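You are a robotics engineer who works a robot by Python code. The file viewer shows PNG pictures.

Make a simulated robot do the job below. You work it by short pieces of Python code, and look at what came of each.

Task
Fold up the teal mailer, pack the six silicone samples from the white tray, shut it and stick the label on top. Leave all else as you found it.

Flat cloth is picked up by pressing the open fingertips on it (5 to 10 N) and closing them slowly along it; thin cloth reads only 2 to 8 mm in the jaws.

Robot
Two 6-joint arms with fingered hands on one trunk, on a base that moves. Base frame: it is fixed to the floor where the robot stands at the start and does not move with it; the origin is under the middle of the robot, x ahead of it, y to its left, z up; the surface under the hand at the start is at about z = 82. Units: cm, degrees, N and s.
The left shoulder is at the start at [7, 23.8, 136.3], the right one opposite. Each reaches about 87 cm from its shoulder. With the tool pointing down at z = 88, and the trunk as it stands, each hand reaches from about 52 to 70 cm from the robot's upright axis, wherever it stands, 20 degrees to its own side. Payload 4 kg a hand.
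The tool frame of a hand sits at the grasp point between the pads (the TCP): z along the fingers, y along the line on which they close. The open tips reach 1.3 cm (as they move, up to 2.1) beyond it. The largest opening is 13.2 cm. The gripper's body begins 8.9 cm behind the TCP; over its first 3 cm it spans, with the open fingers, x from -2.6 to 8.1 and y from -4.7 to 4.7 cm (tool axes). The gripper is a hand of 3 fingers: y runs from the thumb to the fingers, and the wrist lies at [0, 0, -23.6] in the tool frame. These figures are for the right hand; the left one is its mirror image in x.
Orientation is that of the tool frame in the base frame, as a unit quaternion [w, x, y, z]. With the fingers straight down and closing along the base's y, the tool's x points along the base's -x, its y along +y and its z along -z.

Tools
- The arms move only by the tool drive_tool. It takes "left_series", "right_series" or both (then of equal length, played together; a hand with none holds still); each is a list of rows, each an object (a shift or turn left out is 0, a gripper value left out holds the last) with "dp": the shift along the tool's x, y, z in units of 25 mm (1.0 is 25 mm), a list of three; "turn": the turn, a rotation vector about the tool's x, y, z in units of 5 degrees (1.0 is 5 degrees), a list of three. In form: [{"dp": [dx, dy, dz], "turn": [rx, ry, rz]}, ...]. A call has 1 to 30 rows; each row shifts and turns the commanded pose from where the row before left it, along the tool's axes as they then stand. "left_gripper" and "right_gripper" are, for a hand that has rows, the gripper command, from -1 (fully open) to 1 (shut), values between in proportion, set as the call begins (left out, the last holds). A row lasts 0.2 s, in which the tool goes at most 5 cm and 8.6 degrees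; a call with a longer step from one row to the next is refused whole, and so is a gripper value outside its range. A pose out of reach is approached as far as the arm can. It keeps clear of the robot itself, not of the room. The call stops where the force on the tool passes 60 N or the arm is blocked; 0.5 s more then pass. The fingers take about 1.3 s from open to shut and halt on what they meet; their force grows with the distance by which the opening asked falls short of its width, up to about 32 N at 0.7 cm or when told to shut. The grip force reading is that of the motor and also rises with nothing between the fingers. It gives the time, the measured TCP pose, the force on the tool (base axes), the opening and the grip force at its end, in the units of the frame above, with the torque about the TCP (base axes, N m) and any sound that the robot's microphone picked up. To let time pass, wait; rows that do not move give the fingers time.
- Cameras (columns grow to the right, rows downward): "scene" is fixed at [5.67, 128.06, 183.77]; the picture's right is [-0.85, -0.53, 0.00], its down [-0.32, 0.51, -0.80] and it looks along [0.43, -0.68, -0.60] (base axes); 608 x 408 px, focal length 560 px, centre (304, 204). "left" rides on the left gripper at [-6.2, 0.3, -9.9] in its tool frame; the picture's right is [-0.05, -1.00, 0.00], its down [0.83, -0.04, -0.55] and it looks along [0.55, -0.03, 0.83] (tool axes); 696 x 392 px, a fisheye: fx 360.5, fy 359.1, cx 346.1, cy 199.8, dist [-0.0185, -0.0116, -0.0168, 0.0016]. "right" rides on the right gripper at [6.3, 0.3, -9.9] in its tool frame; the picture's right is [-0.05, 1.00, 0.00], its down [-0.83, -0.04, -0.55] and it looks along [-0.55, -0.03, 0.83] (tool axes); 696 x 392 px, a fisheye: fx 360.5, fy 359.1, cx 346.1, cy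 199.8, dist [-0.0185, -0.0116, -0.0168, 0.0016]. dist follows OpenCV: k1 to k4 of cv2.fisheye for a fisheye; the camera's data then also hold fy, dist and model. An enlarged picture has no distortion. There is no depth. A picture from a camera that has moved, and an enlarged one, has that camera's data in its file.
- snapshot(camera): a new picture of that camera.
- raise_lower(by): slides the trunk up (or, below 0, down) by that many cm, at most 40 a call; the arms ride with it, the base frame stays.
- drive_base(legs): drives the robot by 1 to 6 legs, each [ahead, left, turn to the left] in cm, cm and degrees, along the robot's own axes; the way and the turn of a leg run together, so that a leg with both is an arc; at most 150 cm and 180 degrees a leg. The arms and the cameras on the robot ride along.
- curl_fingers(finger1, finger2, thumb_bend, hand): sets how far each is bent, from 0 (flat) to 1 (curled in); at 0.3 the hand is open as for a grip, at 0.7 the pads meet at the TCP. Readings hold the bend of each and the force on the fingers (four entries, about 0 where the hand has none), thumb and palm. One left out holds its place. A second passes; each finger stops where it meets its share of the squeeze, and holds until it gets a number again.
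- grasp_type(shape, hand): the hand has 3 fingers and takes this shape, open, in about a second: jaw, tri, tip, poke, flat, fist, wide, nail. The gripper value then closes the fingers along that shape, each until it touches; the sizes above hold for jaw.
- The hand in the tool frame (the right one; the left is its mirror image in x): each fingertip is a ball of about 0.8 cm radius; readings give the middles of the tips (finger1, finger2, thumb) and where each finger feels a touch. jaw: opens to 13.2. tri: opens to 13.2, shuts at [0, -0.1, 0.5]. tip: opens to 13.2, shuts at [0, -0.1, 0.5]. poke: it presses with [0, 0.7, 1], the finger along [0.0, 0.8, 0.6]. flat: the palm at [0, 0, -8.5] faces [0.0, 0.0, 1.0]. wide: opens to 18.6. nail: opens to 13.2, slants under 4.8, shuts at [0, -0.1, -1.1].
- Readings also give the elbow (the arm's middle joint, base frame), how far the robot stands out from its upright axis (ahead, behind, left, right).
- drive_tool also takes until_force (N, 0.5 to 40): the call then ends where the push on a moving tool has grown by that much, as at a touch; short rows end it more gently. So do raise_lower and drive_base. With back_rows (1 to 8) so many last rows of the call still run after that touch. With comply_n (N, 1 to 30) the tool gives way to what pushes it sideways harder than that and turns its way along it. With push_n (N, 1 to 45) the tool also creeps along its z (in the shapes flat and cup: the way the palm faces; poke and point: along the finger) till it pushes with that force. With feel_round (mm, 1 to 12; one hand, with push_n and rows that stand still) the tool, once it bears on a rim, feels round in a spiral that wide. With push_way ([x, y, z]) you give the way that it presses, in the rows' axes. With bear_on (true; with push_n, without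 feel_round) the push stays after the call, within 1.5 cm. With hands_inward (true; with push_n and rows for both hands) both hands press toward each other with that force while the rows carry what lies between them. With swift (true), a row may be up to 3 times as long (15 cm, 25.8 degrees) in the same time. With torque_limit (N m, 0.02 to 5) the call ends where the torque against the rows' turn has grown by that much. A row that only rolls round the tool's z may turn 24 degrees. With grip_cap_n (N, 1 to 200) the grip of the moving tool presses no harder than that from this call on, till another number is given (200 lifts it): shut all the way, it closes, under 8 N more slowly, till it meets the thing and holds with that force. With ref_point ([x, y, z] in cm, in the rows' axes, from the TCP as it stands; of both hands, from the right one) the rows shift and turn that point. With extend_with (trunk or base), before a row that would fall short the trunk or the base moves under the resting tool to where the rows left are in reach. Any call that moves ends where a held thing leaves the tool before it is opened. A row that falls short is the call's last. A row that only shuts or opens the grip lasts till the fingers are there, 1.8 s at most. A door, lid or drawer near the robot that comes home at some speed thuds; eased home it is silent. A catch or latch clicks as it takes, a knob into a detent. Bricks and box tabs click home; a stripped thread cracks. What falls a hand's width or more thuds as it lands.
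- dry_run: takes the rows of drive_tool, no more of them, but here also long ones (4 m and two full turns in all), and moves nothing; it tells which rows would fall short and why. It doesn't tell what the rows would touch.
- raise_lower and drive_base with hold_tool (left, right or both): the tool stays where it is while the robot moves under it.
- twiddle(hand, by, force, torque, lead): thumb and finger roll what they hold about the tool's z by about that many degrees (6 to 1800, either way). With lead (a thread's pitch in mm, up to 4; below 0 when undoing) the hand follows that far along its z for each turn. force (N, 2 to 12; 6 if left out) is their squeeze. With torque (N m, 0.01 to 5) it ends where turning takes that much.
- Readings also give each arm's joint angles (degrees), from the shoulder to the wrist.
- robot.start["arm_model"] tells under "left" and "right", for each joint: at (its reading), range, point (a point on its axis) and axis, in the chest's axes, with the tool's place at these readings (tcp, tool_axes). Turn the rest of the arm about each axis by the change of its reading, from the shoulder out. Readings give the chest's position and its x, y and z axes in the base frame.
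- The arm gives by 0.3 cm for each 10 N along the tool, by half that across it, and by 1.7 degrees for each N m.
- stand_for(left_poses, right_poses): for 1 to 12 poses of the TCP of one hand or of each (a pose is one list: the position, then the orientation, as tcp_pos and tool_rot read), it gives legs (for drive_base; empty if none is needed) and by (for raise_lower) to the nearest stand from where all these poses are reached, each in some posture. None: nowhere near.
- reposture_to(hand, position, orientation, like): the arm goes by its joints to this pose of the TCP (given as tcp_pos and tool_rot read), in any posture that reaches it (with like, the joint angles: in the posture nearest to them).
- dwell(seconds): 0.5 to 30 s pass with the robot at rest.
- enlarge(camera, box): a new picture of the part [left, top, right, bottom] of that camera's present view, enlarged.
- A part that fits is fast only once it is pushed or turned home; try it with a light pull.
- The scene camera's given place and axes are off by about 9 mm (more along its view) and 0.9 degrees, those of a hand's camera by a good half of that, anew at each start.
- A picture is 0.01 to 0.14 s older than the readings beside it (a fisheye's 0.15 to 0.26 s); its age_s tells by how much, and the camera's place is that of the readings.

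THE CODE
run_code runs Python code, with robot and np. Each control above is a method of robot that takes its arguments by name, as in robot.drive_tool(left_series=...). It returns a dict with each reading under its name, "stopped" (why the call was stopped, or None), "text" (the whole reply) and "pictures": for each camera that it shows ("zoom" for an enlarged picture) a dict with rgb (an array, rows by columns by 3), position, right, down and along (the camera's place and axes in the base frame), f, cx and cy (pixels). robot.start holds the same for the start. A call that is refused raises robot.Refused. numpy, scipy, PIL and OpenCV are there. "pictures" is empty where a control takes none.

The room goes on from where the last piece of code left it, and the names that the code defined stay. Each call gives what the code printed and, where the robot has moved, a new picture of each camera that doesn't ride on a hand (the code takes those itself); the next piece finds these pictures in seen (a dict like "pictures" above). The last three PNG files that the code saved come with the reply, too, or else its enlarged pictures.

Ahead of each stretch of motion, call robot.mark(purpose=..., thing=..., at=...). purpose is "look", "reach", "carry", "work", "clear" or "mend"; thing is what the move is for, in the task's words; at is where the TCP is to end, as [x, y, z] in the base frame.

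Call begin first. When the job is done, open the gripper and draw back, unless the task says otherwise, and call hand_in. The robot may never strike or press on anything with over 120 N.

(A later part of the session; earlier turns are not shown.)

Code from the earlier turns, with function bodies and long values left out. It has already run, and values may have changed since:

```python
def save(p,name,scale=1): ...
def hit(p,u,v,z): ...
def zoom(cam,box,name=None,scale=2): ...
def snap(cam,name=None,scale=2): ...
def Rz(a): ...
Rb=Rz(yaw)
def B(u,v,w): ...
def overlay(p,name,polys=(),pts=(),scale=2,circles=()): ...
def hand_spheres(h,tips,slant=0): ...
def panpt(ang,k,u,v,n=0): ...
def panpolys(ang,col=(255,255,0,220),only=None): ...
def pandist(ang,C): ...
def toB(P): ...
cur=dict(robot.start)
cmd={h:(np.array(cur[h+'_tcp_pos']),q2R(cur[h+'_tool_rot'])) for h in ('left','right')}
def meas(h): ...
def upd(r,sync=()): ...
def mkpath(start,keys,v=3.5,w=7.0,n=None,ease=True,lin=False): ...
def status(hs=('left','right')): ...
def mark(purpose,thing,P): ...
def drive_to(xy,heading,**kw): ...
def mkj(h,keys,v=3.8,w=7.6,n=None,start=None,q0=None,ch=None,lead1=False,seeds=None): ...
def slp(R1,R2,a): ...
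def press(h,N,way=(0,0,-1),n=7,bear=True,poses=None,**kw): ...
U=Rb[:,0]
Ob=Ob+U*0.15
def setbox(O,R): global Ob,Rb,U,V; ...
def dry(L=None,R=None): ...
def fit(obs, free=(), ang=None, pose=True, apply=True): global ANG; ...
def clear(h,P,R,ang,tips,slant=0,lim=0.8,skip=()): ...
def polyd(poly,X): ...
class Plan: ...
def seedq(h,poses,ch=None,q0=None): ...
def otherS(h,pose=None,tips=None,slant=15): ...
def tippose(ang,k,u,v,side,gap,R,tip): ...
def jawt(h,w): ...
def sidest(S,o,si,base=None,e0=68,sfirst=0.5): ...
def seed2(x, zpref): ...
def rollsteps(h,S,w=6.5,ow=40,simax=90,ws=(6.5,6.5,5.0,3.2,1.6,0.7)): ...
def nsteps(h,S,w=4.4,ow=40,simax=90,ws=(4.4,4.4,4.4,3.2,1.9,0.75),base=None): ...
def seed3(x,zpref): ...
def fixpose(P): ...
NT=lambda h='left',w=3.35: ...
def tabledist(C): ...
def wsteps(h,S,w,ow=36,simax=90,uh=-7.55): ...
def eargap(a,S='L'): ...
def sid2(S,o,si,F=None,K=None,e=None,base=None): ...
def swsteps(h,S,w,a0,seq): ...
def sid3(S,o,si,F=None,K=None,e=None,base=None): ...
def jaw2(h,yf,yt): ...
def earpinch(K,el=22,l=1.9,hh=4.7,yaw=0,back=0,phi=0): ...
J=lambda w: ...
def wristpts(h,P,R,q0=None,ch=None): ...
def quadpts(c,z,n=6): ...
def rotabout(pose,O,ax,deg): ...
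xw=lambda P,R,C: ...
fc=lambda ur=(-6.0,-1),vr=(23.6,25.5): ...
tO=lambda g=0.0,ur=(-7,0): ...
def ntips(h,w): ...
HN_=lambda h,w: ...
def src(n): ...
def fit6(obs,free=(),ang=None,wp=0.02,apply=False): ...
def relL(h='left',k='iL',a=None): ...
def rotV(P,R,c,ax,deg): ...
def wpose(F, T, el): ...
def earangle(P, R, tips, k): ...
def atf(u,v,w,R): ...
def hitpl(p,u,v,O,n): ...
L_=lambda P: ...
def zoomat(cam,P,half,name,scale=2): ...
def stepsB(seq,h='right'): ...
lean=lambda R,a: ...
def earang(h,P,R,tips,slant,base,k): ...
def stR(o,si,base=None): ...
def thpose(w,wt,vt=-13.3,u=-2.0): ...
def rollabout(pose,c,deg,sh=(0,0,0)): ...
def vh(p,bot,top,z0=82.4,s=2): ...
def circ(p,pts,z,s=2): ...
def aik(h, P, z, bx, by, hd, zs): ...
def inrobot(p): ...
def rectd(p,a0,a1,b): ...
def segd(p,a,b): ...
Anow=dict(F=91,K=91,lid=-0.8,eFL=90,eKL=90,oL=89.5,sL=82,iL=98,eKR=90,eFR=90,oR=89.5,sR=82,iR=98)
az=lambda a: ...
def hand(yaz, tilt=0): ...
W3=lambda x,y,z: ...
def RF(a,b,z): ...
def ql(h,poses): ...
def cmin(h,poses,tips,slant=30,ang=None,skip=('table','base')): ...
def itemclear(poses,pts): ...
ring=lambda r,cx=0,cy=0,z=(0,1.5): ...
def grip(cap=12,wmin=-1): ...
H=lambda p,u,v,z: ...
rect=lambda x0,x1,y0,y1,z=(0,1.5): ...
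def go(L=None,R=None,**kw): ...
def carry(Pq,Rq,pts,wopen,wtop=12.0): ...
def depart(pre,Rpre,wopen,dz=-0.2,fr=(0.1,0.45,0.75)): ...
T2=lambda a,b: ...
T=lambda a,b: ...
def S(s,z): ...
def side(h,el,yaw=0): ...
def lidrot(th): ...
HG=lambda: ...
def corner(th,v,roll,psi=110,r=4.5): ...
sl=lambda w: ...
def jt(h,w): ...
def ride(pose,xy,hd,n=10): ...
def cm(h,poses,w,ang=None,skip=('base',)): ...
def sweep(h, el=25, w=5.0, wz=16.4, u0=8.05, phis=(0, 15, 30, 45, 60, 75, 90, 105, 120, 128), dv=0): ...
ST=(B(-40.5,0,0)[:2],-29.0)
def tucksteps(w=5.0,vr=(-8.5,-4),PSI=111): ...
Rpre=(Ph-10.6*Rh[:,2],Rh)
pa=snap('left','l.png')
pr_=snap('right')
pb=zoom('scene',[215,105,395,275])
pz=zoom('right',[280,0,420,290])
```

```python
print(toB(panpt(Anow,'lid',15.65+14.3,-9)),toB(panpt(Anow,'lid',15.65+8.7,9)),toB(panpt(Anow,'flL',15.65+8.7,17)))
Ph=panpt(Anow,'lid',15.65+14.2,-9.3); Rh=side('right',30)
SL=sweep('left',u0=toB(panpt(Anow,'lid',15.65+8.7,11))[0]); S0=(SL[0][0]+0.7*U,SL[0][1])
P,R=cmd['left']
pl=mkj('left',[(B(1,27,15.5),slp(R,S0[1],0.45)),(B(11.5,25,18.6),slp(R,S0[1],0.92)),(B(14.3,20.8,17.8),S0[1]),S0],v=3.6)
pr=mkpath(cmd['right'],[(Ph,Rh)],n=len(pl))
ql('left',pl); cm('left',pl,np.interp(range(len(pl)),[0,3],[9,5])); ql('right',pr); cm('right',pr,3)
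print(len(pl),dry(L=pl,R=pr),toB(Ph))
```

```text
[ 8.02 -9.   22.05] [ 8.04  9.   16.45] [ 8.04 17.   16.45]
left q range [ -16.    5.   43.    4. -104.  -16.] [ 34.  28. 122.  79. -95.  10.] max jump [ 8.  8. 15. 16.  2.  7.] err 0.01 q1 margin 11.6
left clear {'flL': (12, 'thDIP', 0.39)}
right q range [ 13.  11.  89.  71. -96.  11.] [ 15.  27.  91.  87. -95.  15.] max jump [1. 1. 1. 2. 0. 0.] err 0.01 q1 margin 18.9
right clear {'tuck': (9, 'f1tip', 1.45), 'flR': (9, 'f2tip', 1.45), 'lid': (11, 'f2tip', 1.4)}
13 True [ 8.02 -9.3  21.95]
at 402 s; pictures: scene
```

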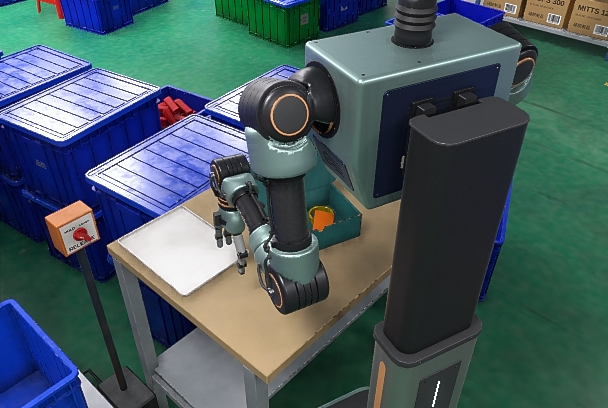

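```python
mark('reach','mailer lid and its left flap',S0[0])
r=go(L=pl,R=pr,lg=1-5/6.6,rg=1-3/6.6)
if not r['stopped']:
    mark('reach','mailer lid',Ph)
    r=go(R=[cmd['right']],rg=1)
print(cur['right_fingertips'],cur['left_fingertips'])
pl_=snap('left'); pl_=snap('left'); overlay(pl_,'l.png',panpolys(Anow,only=['lid','flL','tuck','K','F','oL']))
pr_=snap('right'); overlay(pr_,'r.png',panpolys(Anow,only=['lid','flR','tuck','K','F','oR']))
```

```text
t 405.2 stopped: None
left B [13.94 17.09 16.5 ] err [-0.08  0.03 -0.07] 0.35 F [-0.03 -0.94  0.9 ] w 5.03 ff [0.1, 0.1, 0.0, 0.0, 0.0, 0.0] q [ 30.1  14.6  49.5  76.4 -95.7 -13.3]
right B [ 7.85 -9.36 21.91] err [-0.17 -0.06 -0.04] 0.28 F [ 0.37 -0.25  0.1 ] w 3.04 ff [0.1, 0.0, 0.1, 0.0, 0.1, 0.1] q [ 11.6  11.4  90.8  71.9 -95.   11.6]
   | left joints allow a turn about the tool's z of: [150.0, -180.0] | right joints allow a turn about the tool's z of: [160.0, -180.0]
t 406.9 stopped: None
right B [ 7.85 -9.36 21.9 ] err [-0.17 -0.06 -0.05] 0.27 F [-0.58  0.01 -0.2 ] w 0.01 ff [3.4, 2.1, 0.1, 0.0, 5.8, 0.0] q [ 11.6  11.4  90.9  71.9 -95.   11.6]
   | left_mean force: [-0.01, -0.03, -0.02] | right_mean force: [0.22, -0.07, -0.08] | right_touch: [[1.09, 0.13, 0.53], [-1.13, 0.28, 0.52], [-0.07, -0.06, 0.42]] | right joints allow a turn about the tool's z of: [160.0, -180.0]
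[[1.15, 0.73, 0.46], [-1.15, 0.94, 0.47], [0.03, -0.76, 0.4]] [[-1.15, 3.36, 0.57], [1.23, 3.31, 0.47], [0.03, -3.38, 0.43]]
at 407 s; pictures: scene, l.png, r.png
```

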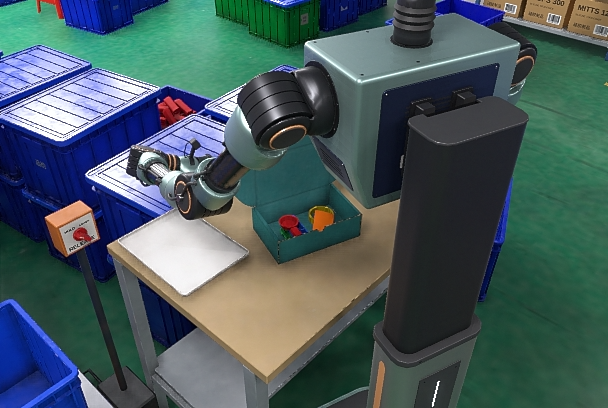

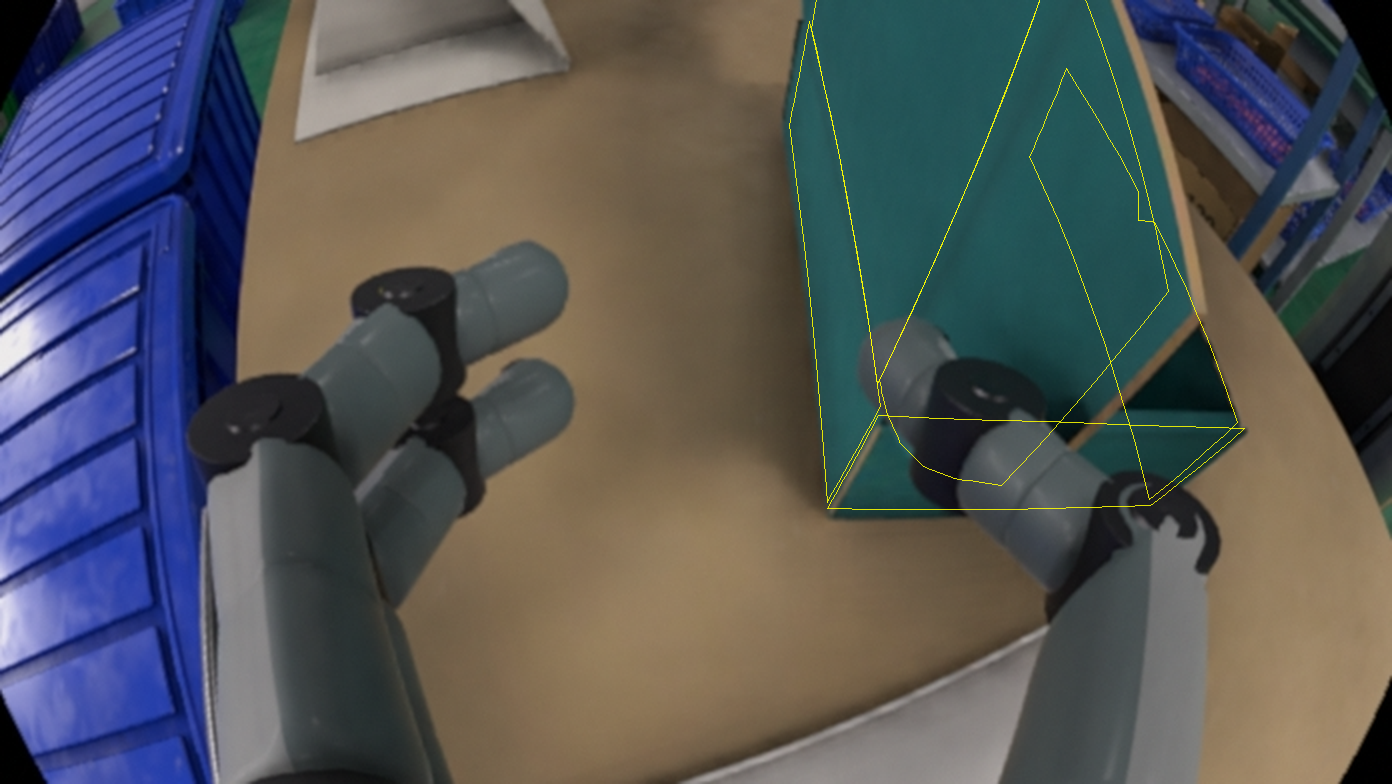

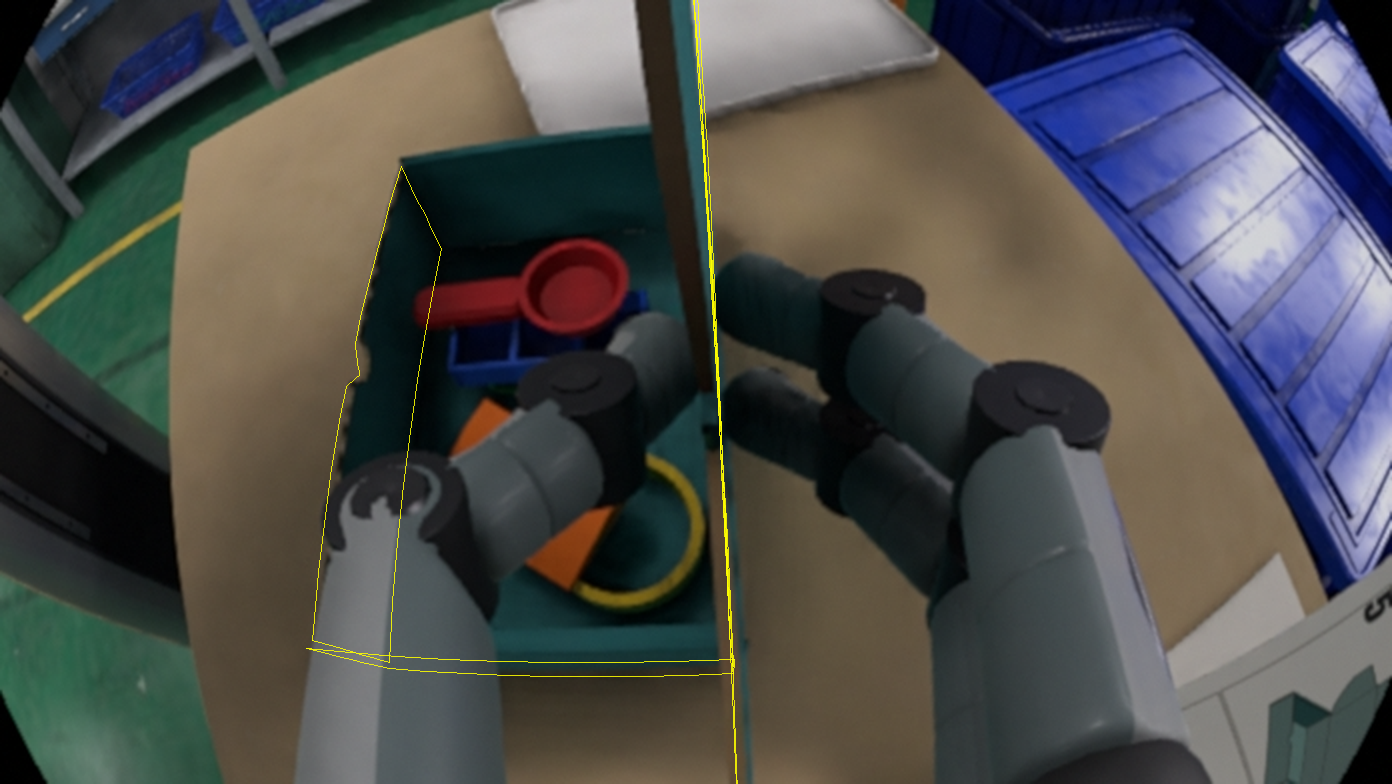

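```python
print(cur['right_grasp_force'],cur['right_bend'])
mark('work','mailer lid (hold it down)',Ph)
r=press('right',6,n=4,rg=1,grip_cap_n=200)
print(cur['right_grasp_force'],cur['right_bend'],cur['right_fingertips'])
```

```text
32.4 [0.7, 0.7, 0.7]
t 408.0 stopped: None
right B [ 7.93 -9.22 21.84] err [-0.09  0.08 -0.11] 0.3 F [ 0.32 -0.16  7.4 ] w 0.0 ff [16.8, 14.0, 0.0, 0.0, 30.9, 0.0] q [ 11.7  11.4  90.3  72.1 -94.7  11.1]
   | left_mean force: [0.03, -0.1, -0.13] | right_mean force: [0.2, 0.2, 5.11] | right_still pressing with: 6 | right_touch: [[1.09, 0.17, 0.44], [-1.21, 0.36, 0.36], [0.03, -0.1, 0.28]] | right joints allow a turn about the tool's z of: [160.0, -180.0]
31.5 [0.7, 0.7, 0.71] [[1.15, 0.73, 0.46], [-1.17, 0.86, 0.38], [0.06, -0.54, 0.25]]
at 408 s; pictures: scene
```

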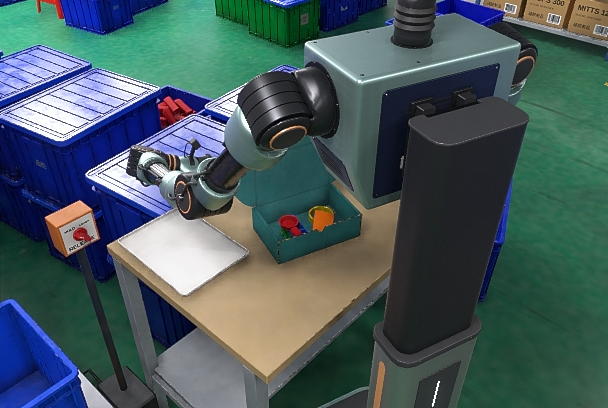

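```python
SL=sweep('left',u0=7.9)
pl=mkpath(cmd['left'],SL[1:],v=1.35)
ql('left',pl); print(len(pl))
mark('work','left lid flap',pl[-1][0])
r=go(L=pl); status(['right'])
pl_=snap('left'); pl_=snap('left'); overlay(pl_,'l.png',panpolys({**Anow,'flL':128},only=['lid','flL','tuck','K','F','oL']))
pr_=snap('right'); overlay(pr_,'r.png',panpolys({**Anow,'flL':128},only=['flL','K','F','oR','oL']))
```

```text
left q range [ 12.   9.  49.  74. -96. -13.] [ 30.  16.  77.  80. -93.  -2.] max jump [3. 2. 5. 2. 1. 2.] err 0.0 q1 margin 17.1
12
t 410.7 stopped: None
left B [ 6.89  9.71 16.71] err [-0.15  0.12  0.14] 0.35 F [0.35 0.2  0.  ] w 4.85 ff [0.1, 0.1, 0.1, 0.1, 0.5, 0.0] q [ 12.3   8.9  77.4  73.8 -92.9  -1.6]
   | left_touch: [-, -, [-0.23, -6.44, -4.23]] | right_still pressing with: 6 | right_touch: [[1.16, 0.2, 0.34], [-1.13, 0.56, 0.38], [0.05, 0.0, 0.44]] | left joints allow a turn about the tool's z of: [170.0, -170.0]
t 410.7 stopped: None
right B [ 7.83 -9.2  21.84] err [-0.1   0.02  0.  ] 0.4 F [-2.28  2.15  5.6 ] w 0.0 ff [15.8, 16.9, 0.1, 0.1, 33.5, 0.0] q [ 11.8  11.3  90.3  72.  -95.   10.9]
   | left_touch: [-, -, [-0.23, -6.44, -4.23]] | right_still pressing with: 6 | right_touch: [[1.16, 0.2, 0.34], [-1.13, 0.56, 0.38], [0.05, 0.0, 0.44]] | left joints allow a turn about the tool's z of: [170.0, -170.0]
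at 411 s; pictures: scene, l.png, r.png
```

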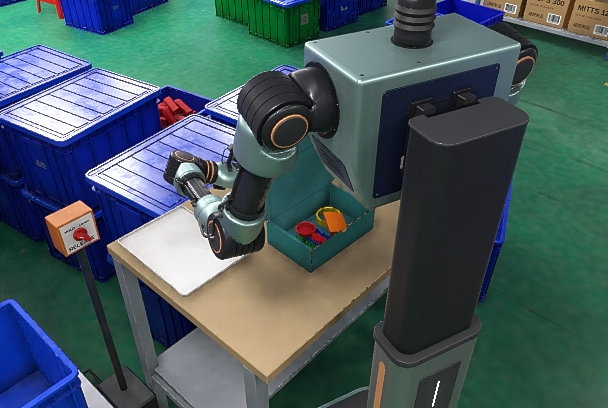

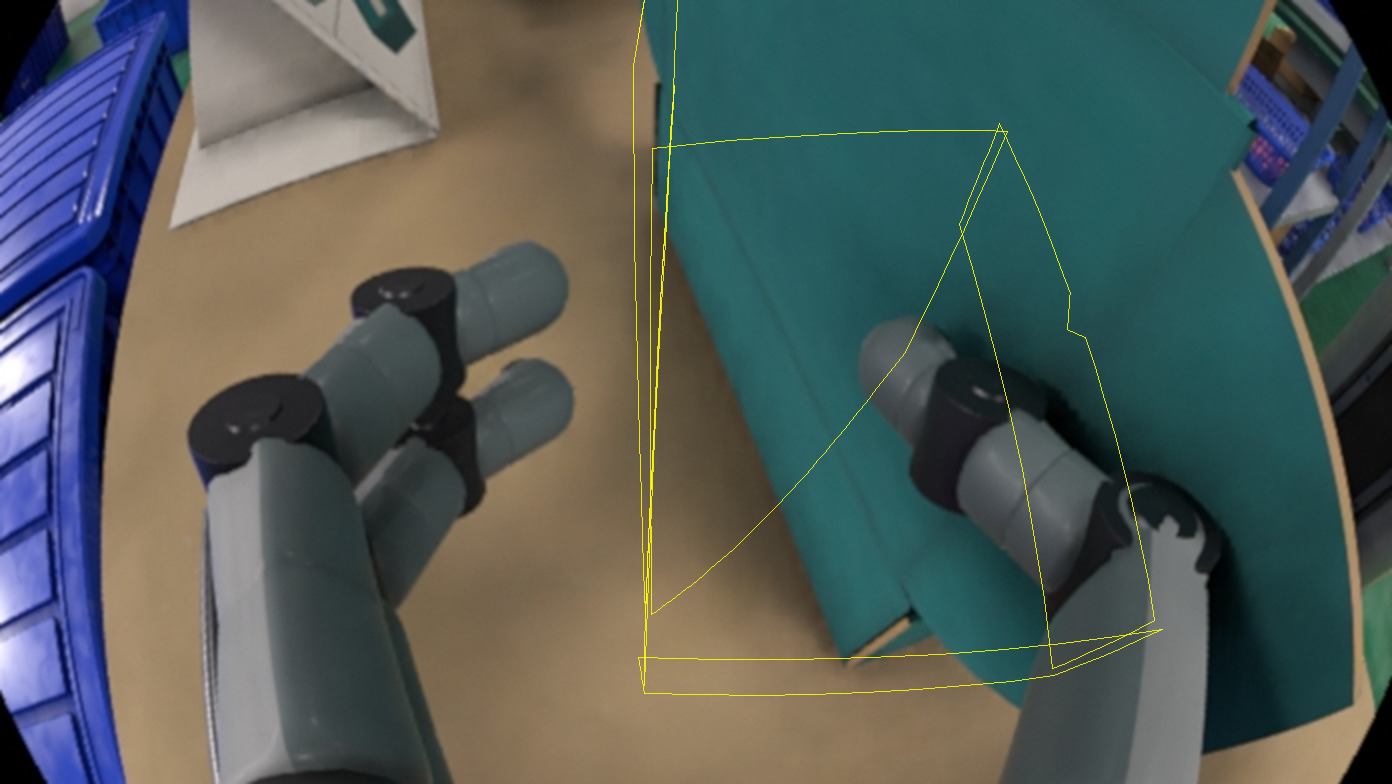

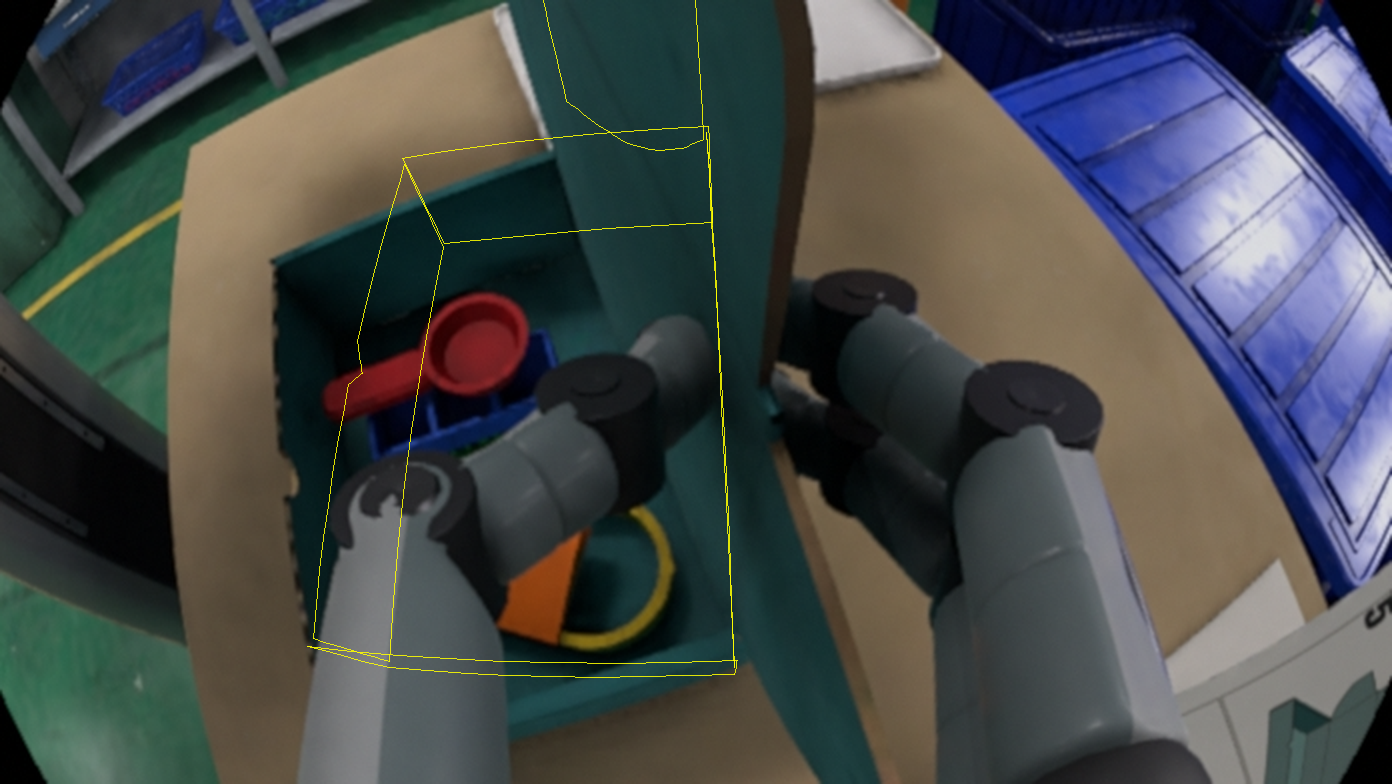

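```python
Ob0,Rb0=Ob.copy(),Rb.copy()
pb=zoom('scene',[245,160,395,280],'s.png',2); pl_=snap('left'); pr_=snap('right')
# first guess: turn about the right pinch
c=B(8,-9.3,0); setbox(c+Rz(19)@(Ob-c),Rz(19)@Rb)
obs=[(pl_,848,665,2,'base',8.2,12.45,-0.1),(pl_,1236,168,2,'lid',30.75,11.4,0),(pl_,1358,705,2,'flL',28.5,18.1,0),(pl_,1256,122,2,'lid',31.5,11.4,0),
     (pr_,275,261,2,'F',-15.5,12.3,0),(pr_,296,478,2,'F',-14.5,0,0),(pr_,770,400,2,'lid',31.3,-11.4,0)]
a=fit(obs,('flL','lid'),ang={**Anow,'flL':8},apply=True)
print(Ob,np.degrees(np.arctan2(Rb[1,0],Rb[0,0])))
overlay(pb,'s.png',panpolys(a,only=['base','F','K','lid','oL','oR','flL','flR'])); overlay(pl_,'l.png',panpolys(a,only=['lid','flL','tuck','K'])); overlay(pr_,'r.png',panpolys(a,only=['lid','F','K','oL','oR','flR']))
status()
```

```text
dpose [-0.36  0.54 -0.72] {'flL': 6.1, 'lid': -2.7} res [0.3  0.29 0.11 0.27 0.16 0.2  0.36]
[66.16 25.29 82.  ] -11.751771490809862
t 410.7 stopped: None
left B [13.39  8.66 16.71] err [-0.1   0.16  0.14] 0.35 F [0.39 0.08 0.  ] w 4.85 ff [0.1, 0.1, 0.1, 0.1, 0.5, 0.0] q [ 12.3   8.9  77.4  73.8 -92.9  -1.6]
right B [ 8.35 -9.59 21.84] err [-0.09  0.05  0.  ] 0.4 F [-1.49  2.75  5.6 ] w 0.0 ff [15.8, 16.9, 0.1, 0.1, 33.5, 0.0] q [ 11.8  11.3  90.3  72.  -95.   10.9]
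   | left_touch: [-, -, [-0.23, -6.44, -4.23]] | right_still pressing with: 6 | right_touch: [[1.16, 0.2, 0.34], [-1.13, 0.56, 0.38], [0.05, 0.0, 0.44]] | left joints allow a turn about the tool's z of: [170.0, -170.0]
at 411 s; pictures: s.png, l.png, r.png
```

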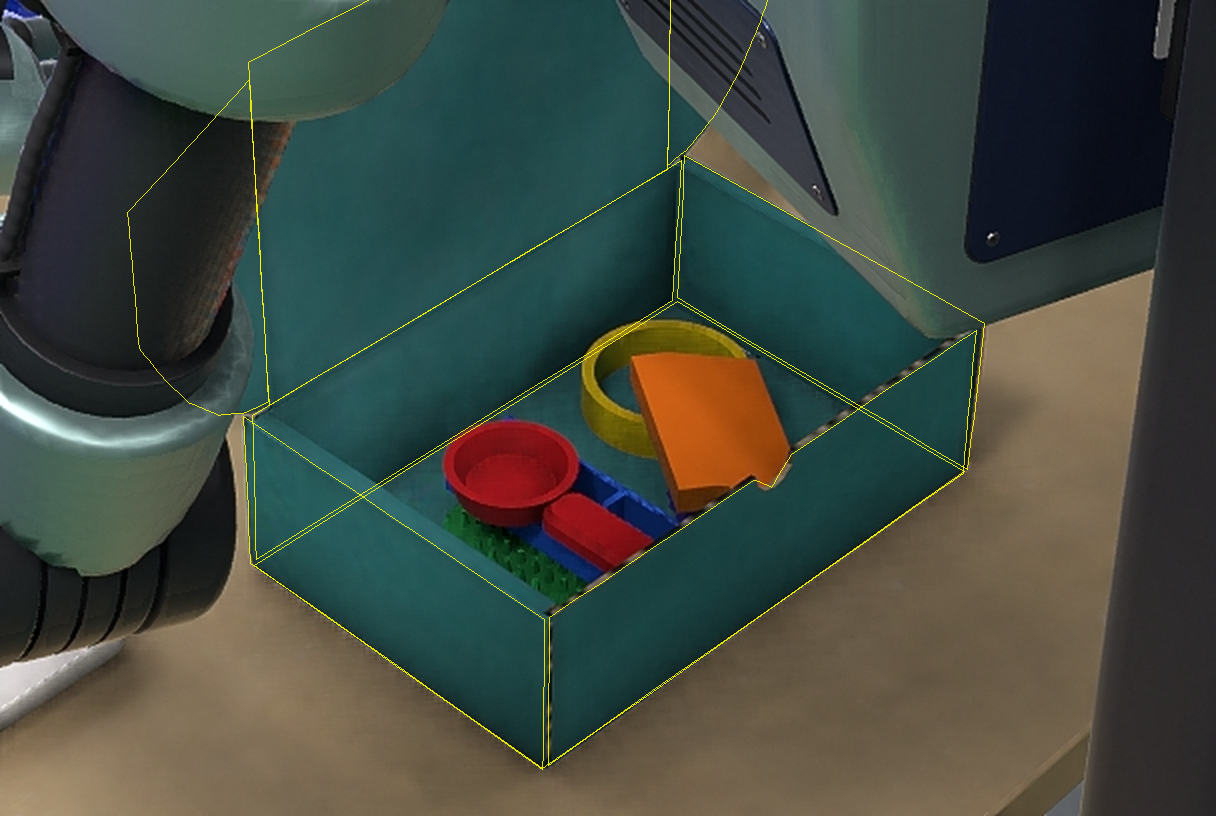

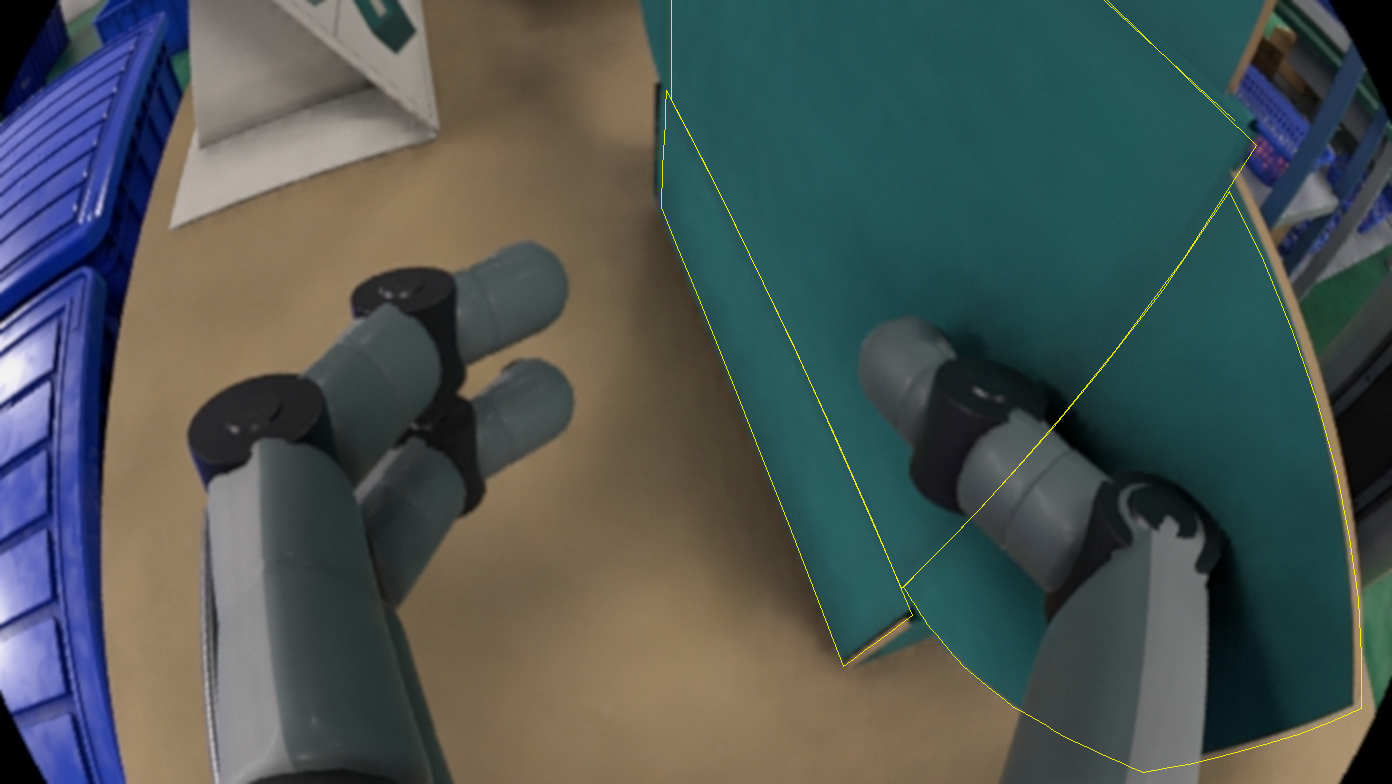

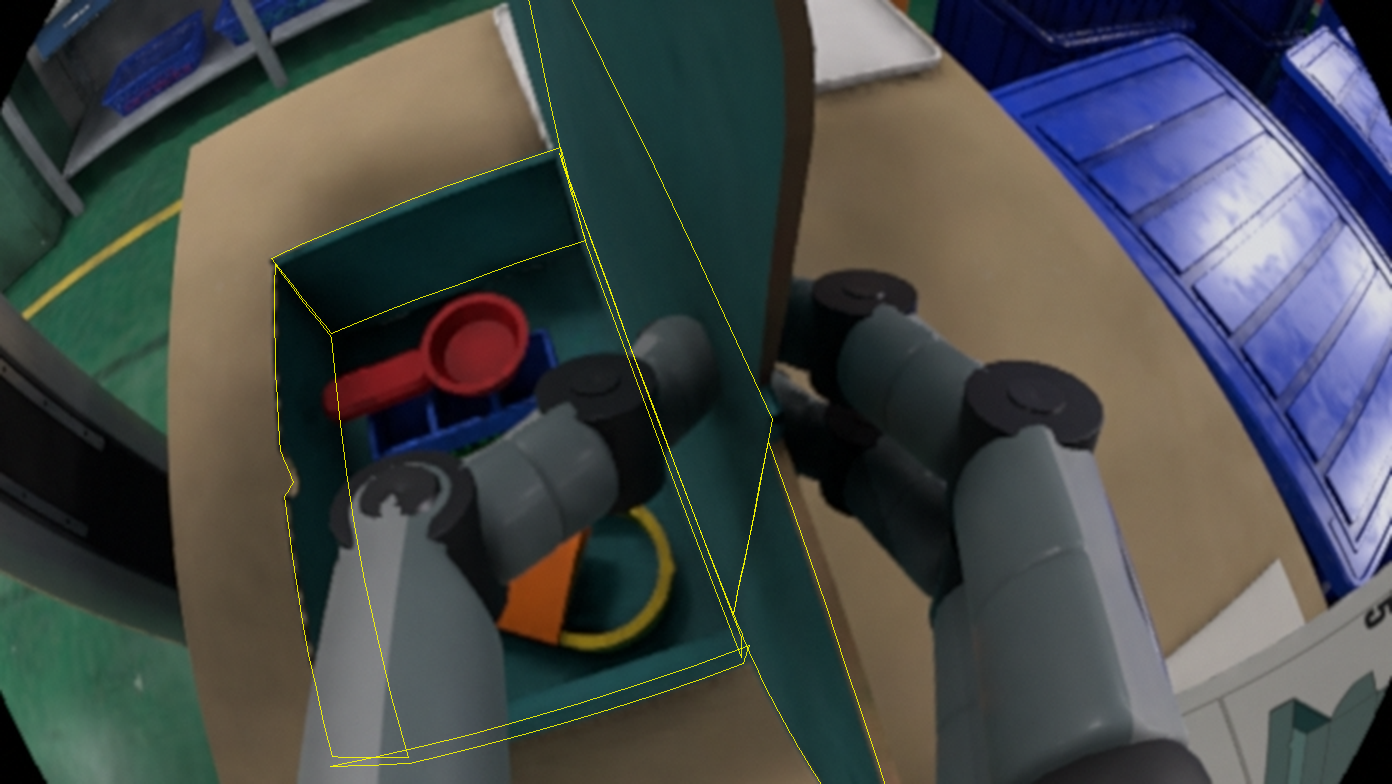

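```python
Anow={**Anow,'lid':-2.0}
def sweep2(h,R,w,phis,wz=16.4,ang=None):
    sg=1 if h=='left' else -1; k='flL' if h=='left' else 'flR'; th=np.array(jt(h,w)[2]); out=[]; ang=ang or Anow
    S=hand_spheres(h,jt(h,w),sl(w))[26:30]
    nail=th+[0,-0.5,0.95]
    for f in phis:
        a={**ang,k:f}; r=np.interp(f,[0,45,90,105,178],[6.0,5.6,5.15,5.05,4.2])
        for off in np.arange(2.4,0.5,-0.03):
            c=panpt(a,k,15.65+wz-7.75,sg*(11.4+r),-off); P=c-R@th
            C=np.vstack([P+S[:,:3]@R.T,P+R@nail]); d=pandist(a,C)[k]-np.r_[S[:,3],0.05]
            if d.min()<0.02: break
        out.append((P,R))
    return out
RL=cmd['left'][1]; wL=5.6
phis=(0,12,24,36,48,60,75,90,105,120,132)
SL=sweep2('left',RL,wL,phis)
for f,(P,R) in zip(phis,SL): print(f,toB(P).round(2),clear('left',P,R,{**Anow,'flL':f},jt('left',wL),sl(wL),1.3))
S0=(SL[0][0]+0.35*U,RL); P,R=cmd['left']
pl=mkpath((P,R),[(0.5*(P+S0[0])+0.9*U,R),S0],v=2.2); ql('left',pl); cm('left',pl,wL); print(len(pl),toB(P),toB(S0[0]))
```

```text
0 [12.97 16.59 16.54] {'flL': ('thd', 0.0)}
12 [11.6  16.59 16.57] {'flL': ('thd', 0.05)}
24 [10.48 16.37 16.59] {'flL': ('thtip', 0.21)}
36 [ 9.39 15.91 16.61] {'flL': ('thtip', 0.24)}
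48 [ 8.42 15.24 16.62] {'flL': ('thtip', 0.24)}
60 [ 7.61 14.36 16.64] {'flL': ('thtip', 0.21)}
75 [ 6.89 13.01 16.65] {'lid': ('f1tip', 0.87), 'flL': ('thtip', 0.09)}
90 [ 6.58 11.59 16.66] {'lid': ('f1tip', 0.56), 'flL': ('thtip', 0.0)}
105 [ 6.59 10.25 16.66] {'lid': ('f1tip', 0.57), 'flL': ('thtip', 0.0)}
120 [ 7.01  9.02 16.65] {'lid': ('f1tip', 0.98), 'flL': ('thtip', 0.0)}
132 [ 7.54  8.16 16.64] {'flL': ('thtip', 0.0)}
left q range [  9.  10.  75.  75. -94.  -5.] [ 14.  20.  77.  84. -93.  -2.] max jump [2. 2. 2. 2. 0. 1.] err 0.01 q1 margin 18.2
left clear {'lid': (0, 'thd', 0.66), 'flL': (4, 'thd', 0.32)}
6 [13.49  8.5  16.57] [13.32 16.59 16.54]
at 411 s; pictures: none, as the robot has not moved
```

```python
wL=6.2; SL=sweep2('left',RL,wL,phis)
S0=(SL[0][0]+0.35*U,RL); P,R=cmd['left']
pl=mkpath((P,R),[(0.5*(P+S0[0])+0.9*U,R),S0],v=2.2); cm('left',pl,wL)
mark('mend','left lid flap',S0[0])
r=go(L=pl,lg=1-wL/6.6); status(['right'])
mark('work','mailer lid (hold it down)',meas('right')[0])
r=press('right',19,way=Rb@np.array([0,0.55,-0.83]),n=5)
print(Rb.T@np.array(cur['right_mean force']))
pl_=snap('left'); overlay(pl_,'l.png',panpolys(Anow,only=['lid','flL','tuck','K']))
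pr_=snap('right'); overlay(pr_,'r.png',panpolys(Anow,only=['lid','F','K','oL','oR','flR']))
```

```text
left clear {'lid': (0, 'thd', 0.47), 'flL': (0, 'thDIP', 0.17)}
t 413.0 stopped: None
left B [13.3  16.55 16.49] err [-0.31  0.05 -0.05] 0.26 F [-0.29 -0.57 -0.7 ] w 6.17 ff [0.0, 0.1, 0.0, 0.0, 0.1, 0.0] q [  8.9  19.8  78.1  84.4 -93.8  -4.5]
   | right_still pressing with: 6 | right_touch: [[1.13, 0.15, 0.45], [-1.2, 0.48, 0.4], [0.09, -0.01, 0.35]] | left joints allow a turn about the tool's z of: [160.0, -170.0]
t 413.0 stopped: None
right B [ 8.39 -9.62 21.83] err [-0.06  0.02 -0.01] 0.47 F [-0.73  1.07  7.2 ] w 0.0 ff [15.8, 17.3, 0.0, 0.1, 33.4, 0.0] q [ 11.9  11.3  90.2  72.  -94.9  10.8]
   | right_still pressing with: 6 | right_touch: [[1.13, 0.15, 0.45], [-1.2, 0.48, 0.4], [0.09, -0.01, 0.35]] | left joints allow a turn about the tool's z of: [160.0, -170.0]
t 414.2 stopped: None
right B [ 8.35 -9.59 21.71] err [-0.09  0.05 -0.13] 0.86 F [ 0.28 -6.27 19.6 ] w 0.0 ff [17.5, 17.4, 0.0, 0.0, 35.8, 0.0] q [ 11.9  11.   89.9  71.6 -94.8  10.1]
   | left_mean force: [0.08, 0.13, -0.03] | left_touch: [-, -, [-0.45, -4.82, 0.55]] | right_mean force: [-0.62, -4.02, 15.35] | right_still pressing with: 19 | right_touch: [[1.13, 0.2, 0.39], [-1.23, 0.51, 0.41], [0.18, -0.02, 0.47]] | right joints allow a turn about the tool's z of: [160.0, -180.0]
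[ 0.21 -4.06 15.35]
at 414 s; pictures: scene, l.png, r.png
```

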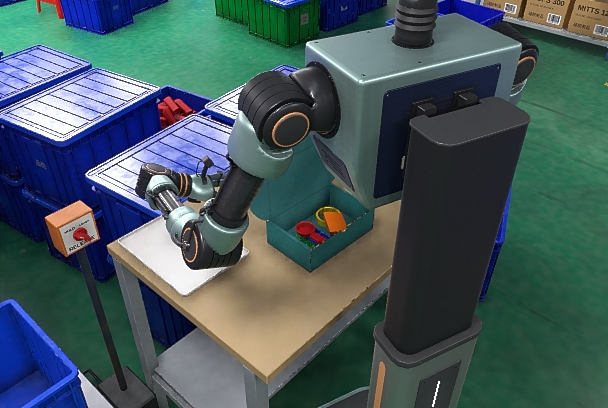

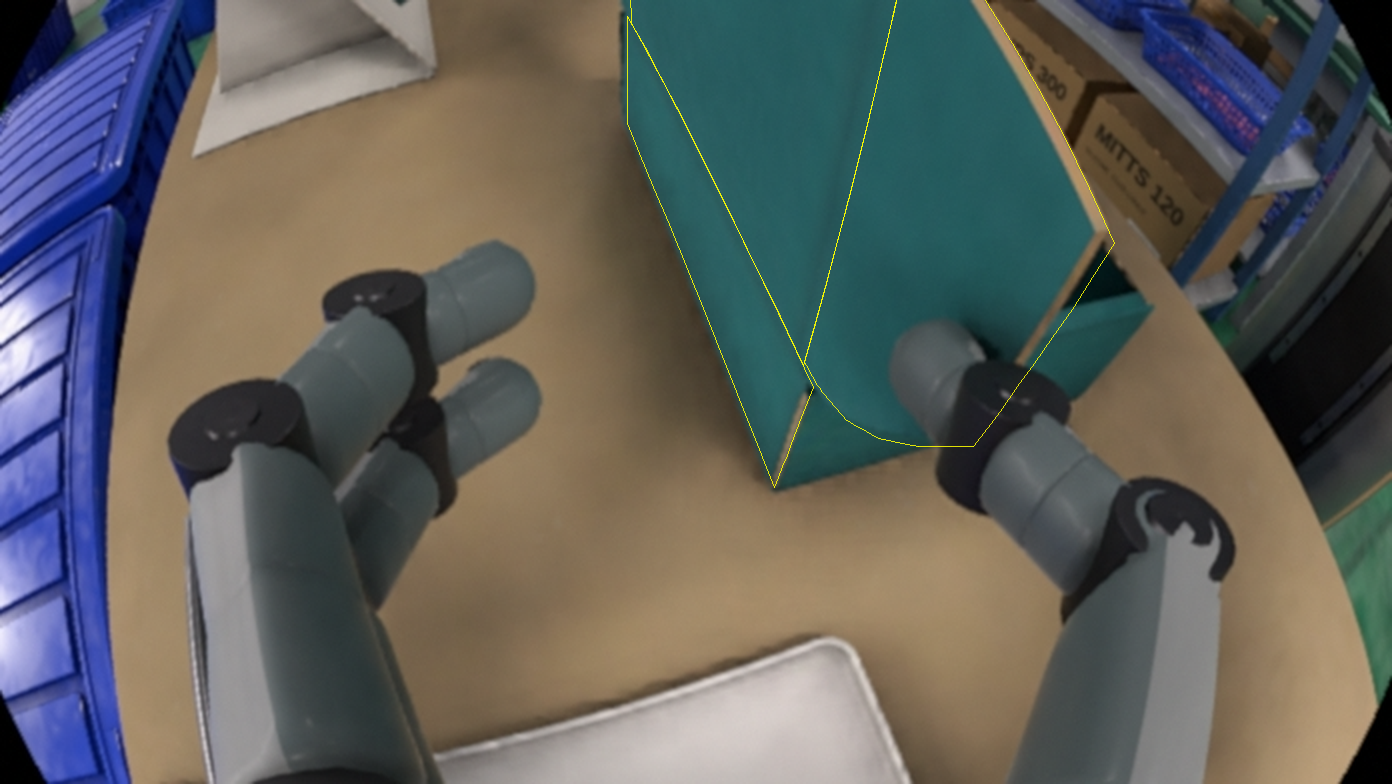

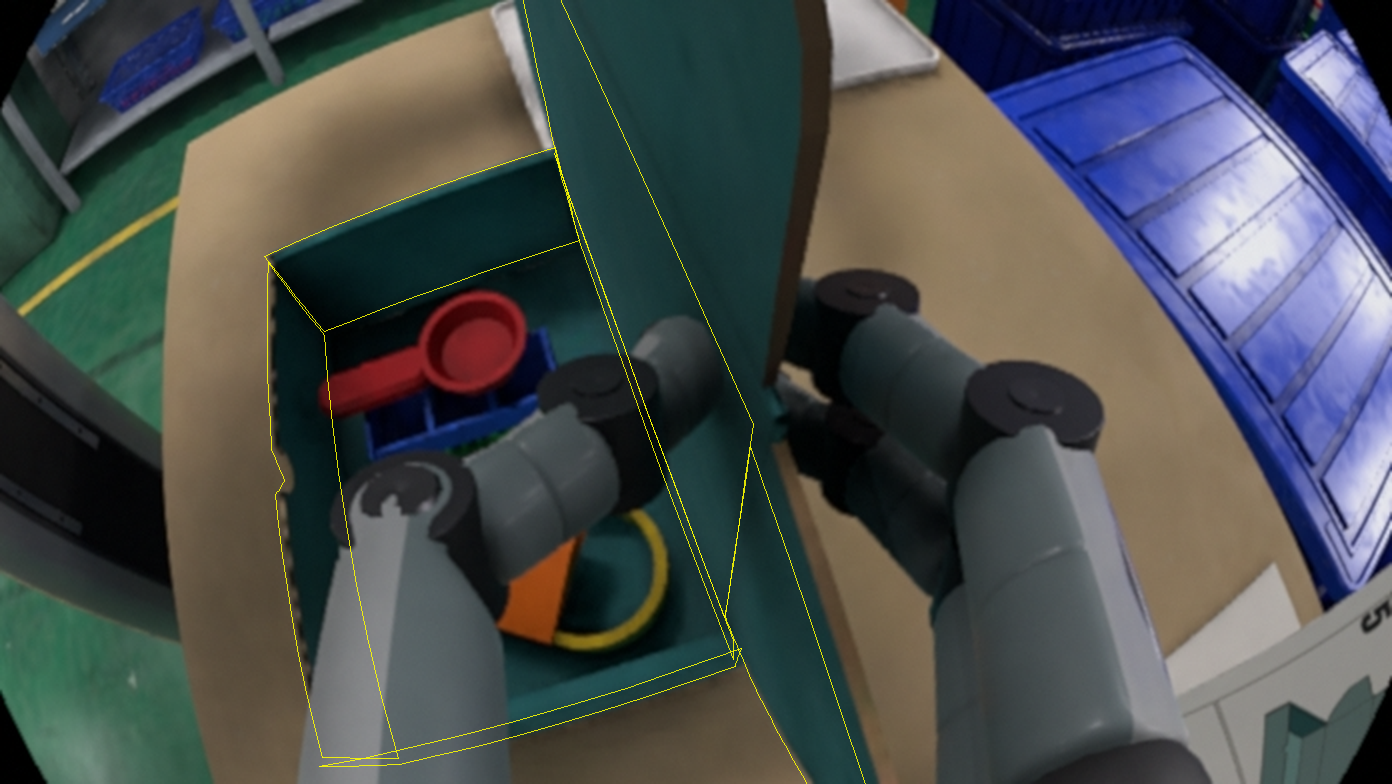

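```python
Pm,Rm=meas('left'); print('touch',toB(Pm+Rm@np.array([-0.45,-4.82,0.55])), 'model',toB(panpt(Anow,'flL',24.3,17.2,-0.1)))
def sweep2(h,R,w,phis,wz=16.4,ang=None,dr=0):
    sg=1 if h=='left' else -1; k='flL' if h=='left' else 'flR'; th=np.array(jt(h,w)[2]); out=[]; ang=ang or Anow
    S=hand_spheres(h,jt(h,w),sl(w))[26:30]
    nail=th+[0,-0.5,0.95]
    for f in phis:
        a={**ang,k:f}; r=np.interp(f,[0,45,90,105,178],[6.0,5.6,5.15,5.05,4.2])+dr
        for off in np.arange(2.4,0.5,-0.03):
            c=panpt(a,k,15.65+wz-7.75,sg*(11.4+r),-off); P=c-R@th
            C=np.vstack([P+S[:,:3]@R.T,P+R@nail]); d=pandist(a,C)[k]-np.r_[S[:,3],0.05]
            if d.min()<0.02: break
        out.append((P,R))
    return out
SL=sweep2('left',RL,wL,phis,dr=-0.25)
pl=mkpath(cmd['left'],SL[1:6],v=1.2)
mark('work','left lid flap',pl[-1][0])
r=go(L=pl); status(['right'])
pl_=snap('left'); pl_=snap('left'); overlay(pl_,'l.png',panpolys({**Anow,'flL':60},only=['lid','flL','tuck','K']))
pr_=snap('right'); overlay(pr_,'r.png',panpolys({**Anow,'flL':60},only=['flL','F','K','oL','oR']))
```

```text
touch [ 8.65 17.24 16.84] model [ 8.32 17.2  16.39]
t 416.0 stopped: None
left B [ 7.9  14.1  16.61] err [-0.21 -0.05 -0.02] 0.31 F [ 1.48  1.23 -0.9 ] w 6.23 ff [0.0, 0.0, 0.0, 0.1, 1.9, 0.1] q [  0.   17.1  90.3  82.2 -91.2  -0.4]
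   | left_touch: [-, -, [-0.46, -4.46, 1.37]] | right_still pressing with: 19 | right_touch: [[1.07, 0.36, 0.24], [-1.19, 0.7, 0.4], [0.09, 0.08, 0.44]] | left joints allow a turn about the tool's z of: [170.0, -170.0]
t 416.0 stopped: None
right B [ 8.39 -9.21 21.56] err [ 0.03  0.37 -0.15] 0.27 F [-0.1  -2.47 20.1 ] w 0.0 ff [16.7, 17.5, 0.0, 0.0, 36.4, 0.1] q [ 11.9  10.6  89.8  71.3 -94.8   9.8]
   | left_touch: [-, -, [-0.46, -4.46, 1.37]] | right_still pressing with: 19 | right_touch: [[1.07, 0.36, 0.24], [-1.19, 0.7, 0.4], [0.09, 0.08, 0.44]] | left joints allow a turn about the tool's z of: [170.0, -170.0]
at 416 s; pictures: scene, l.png, r.png
```

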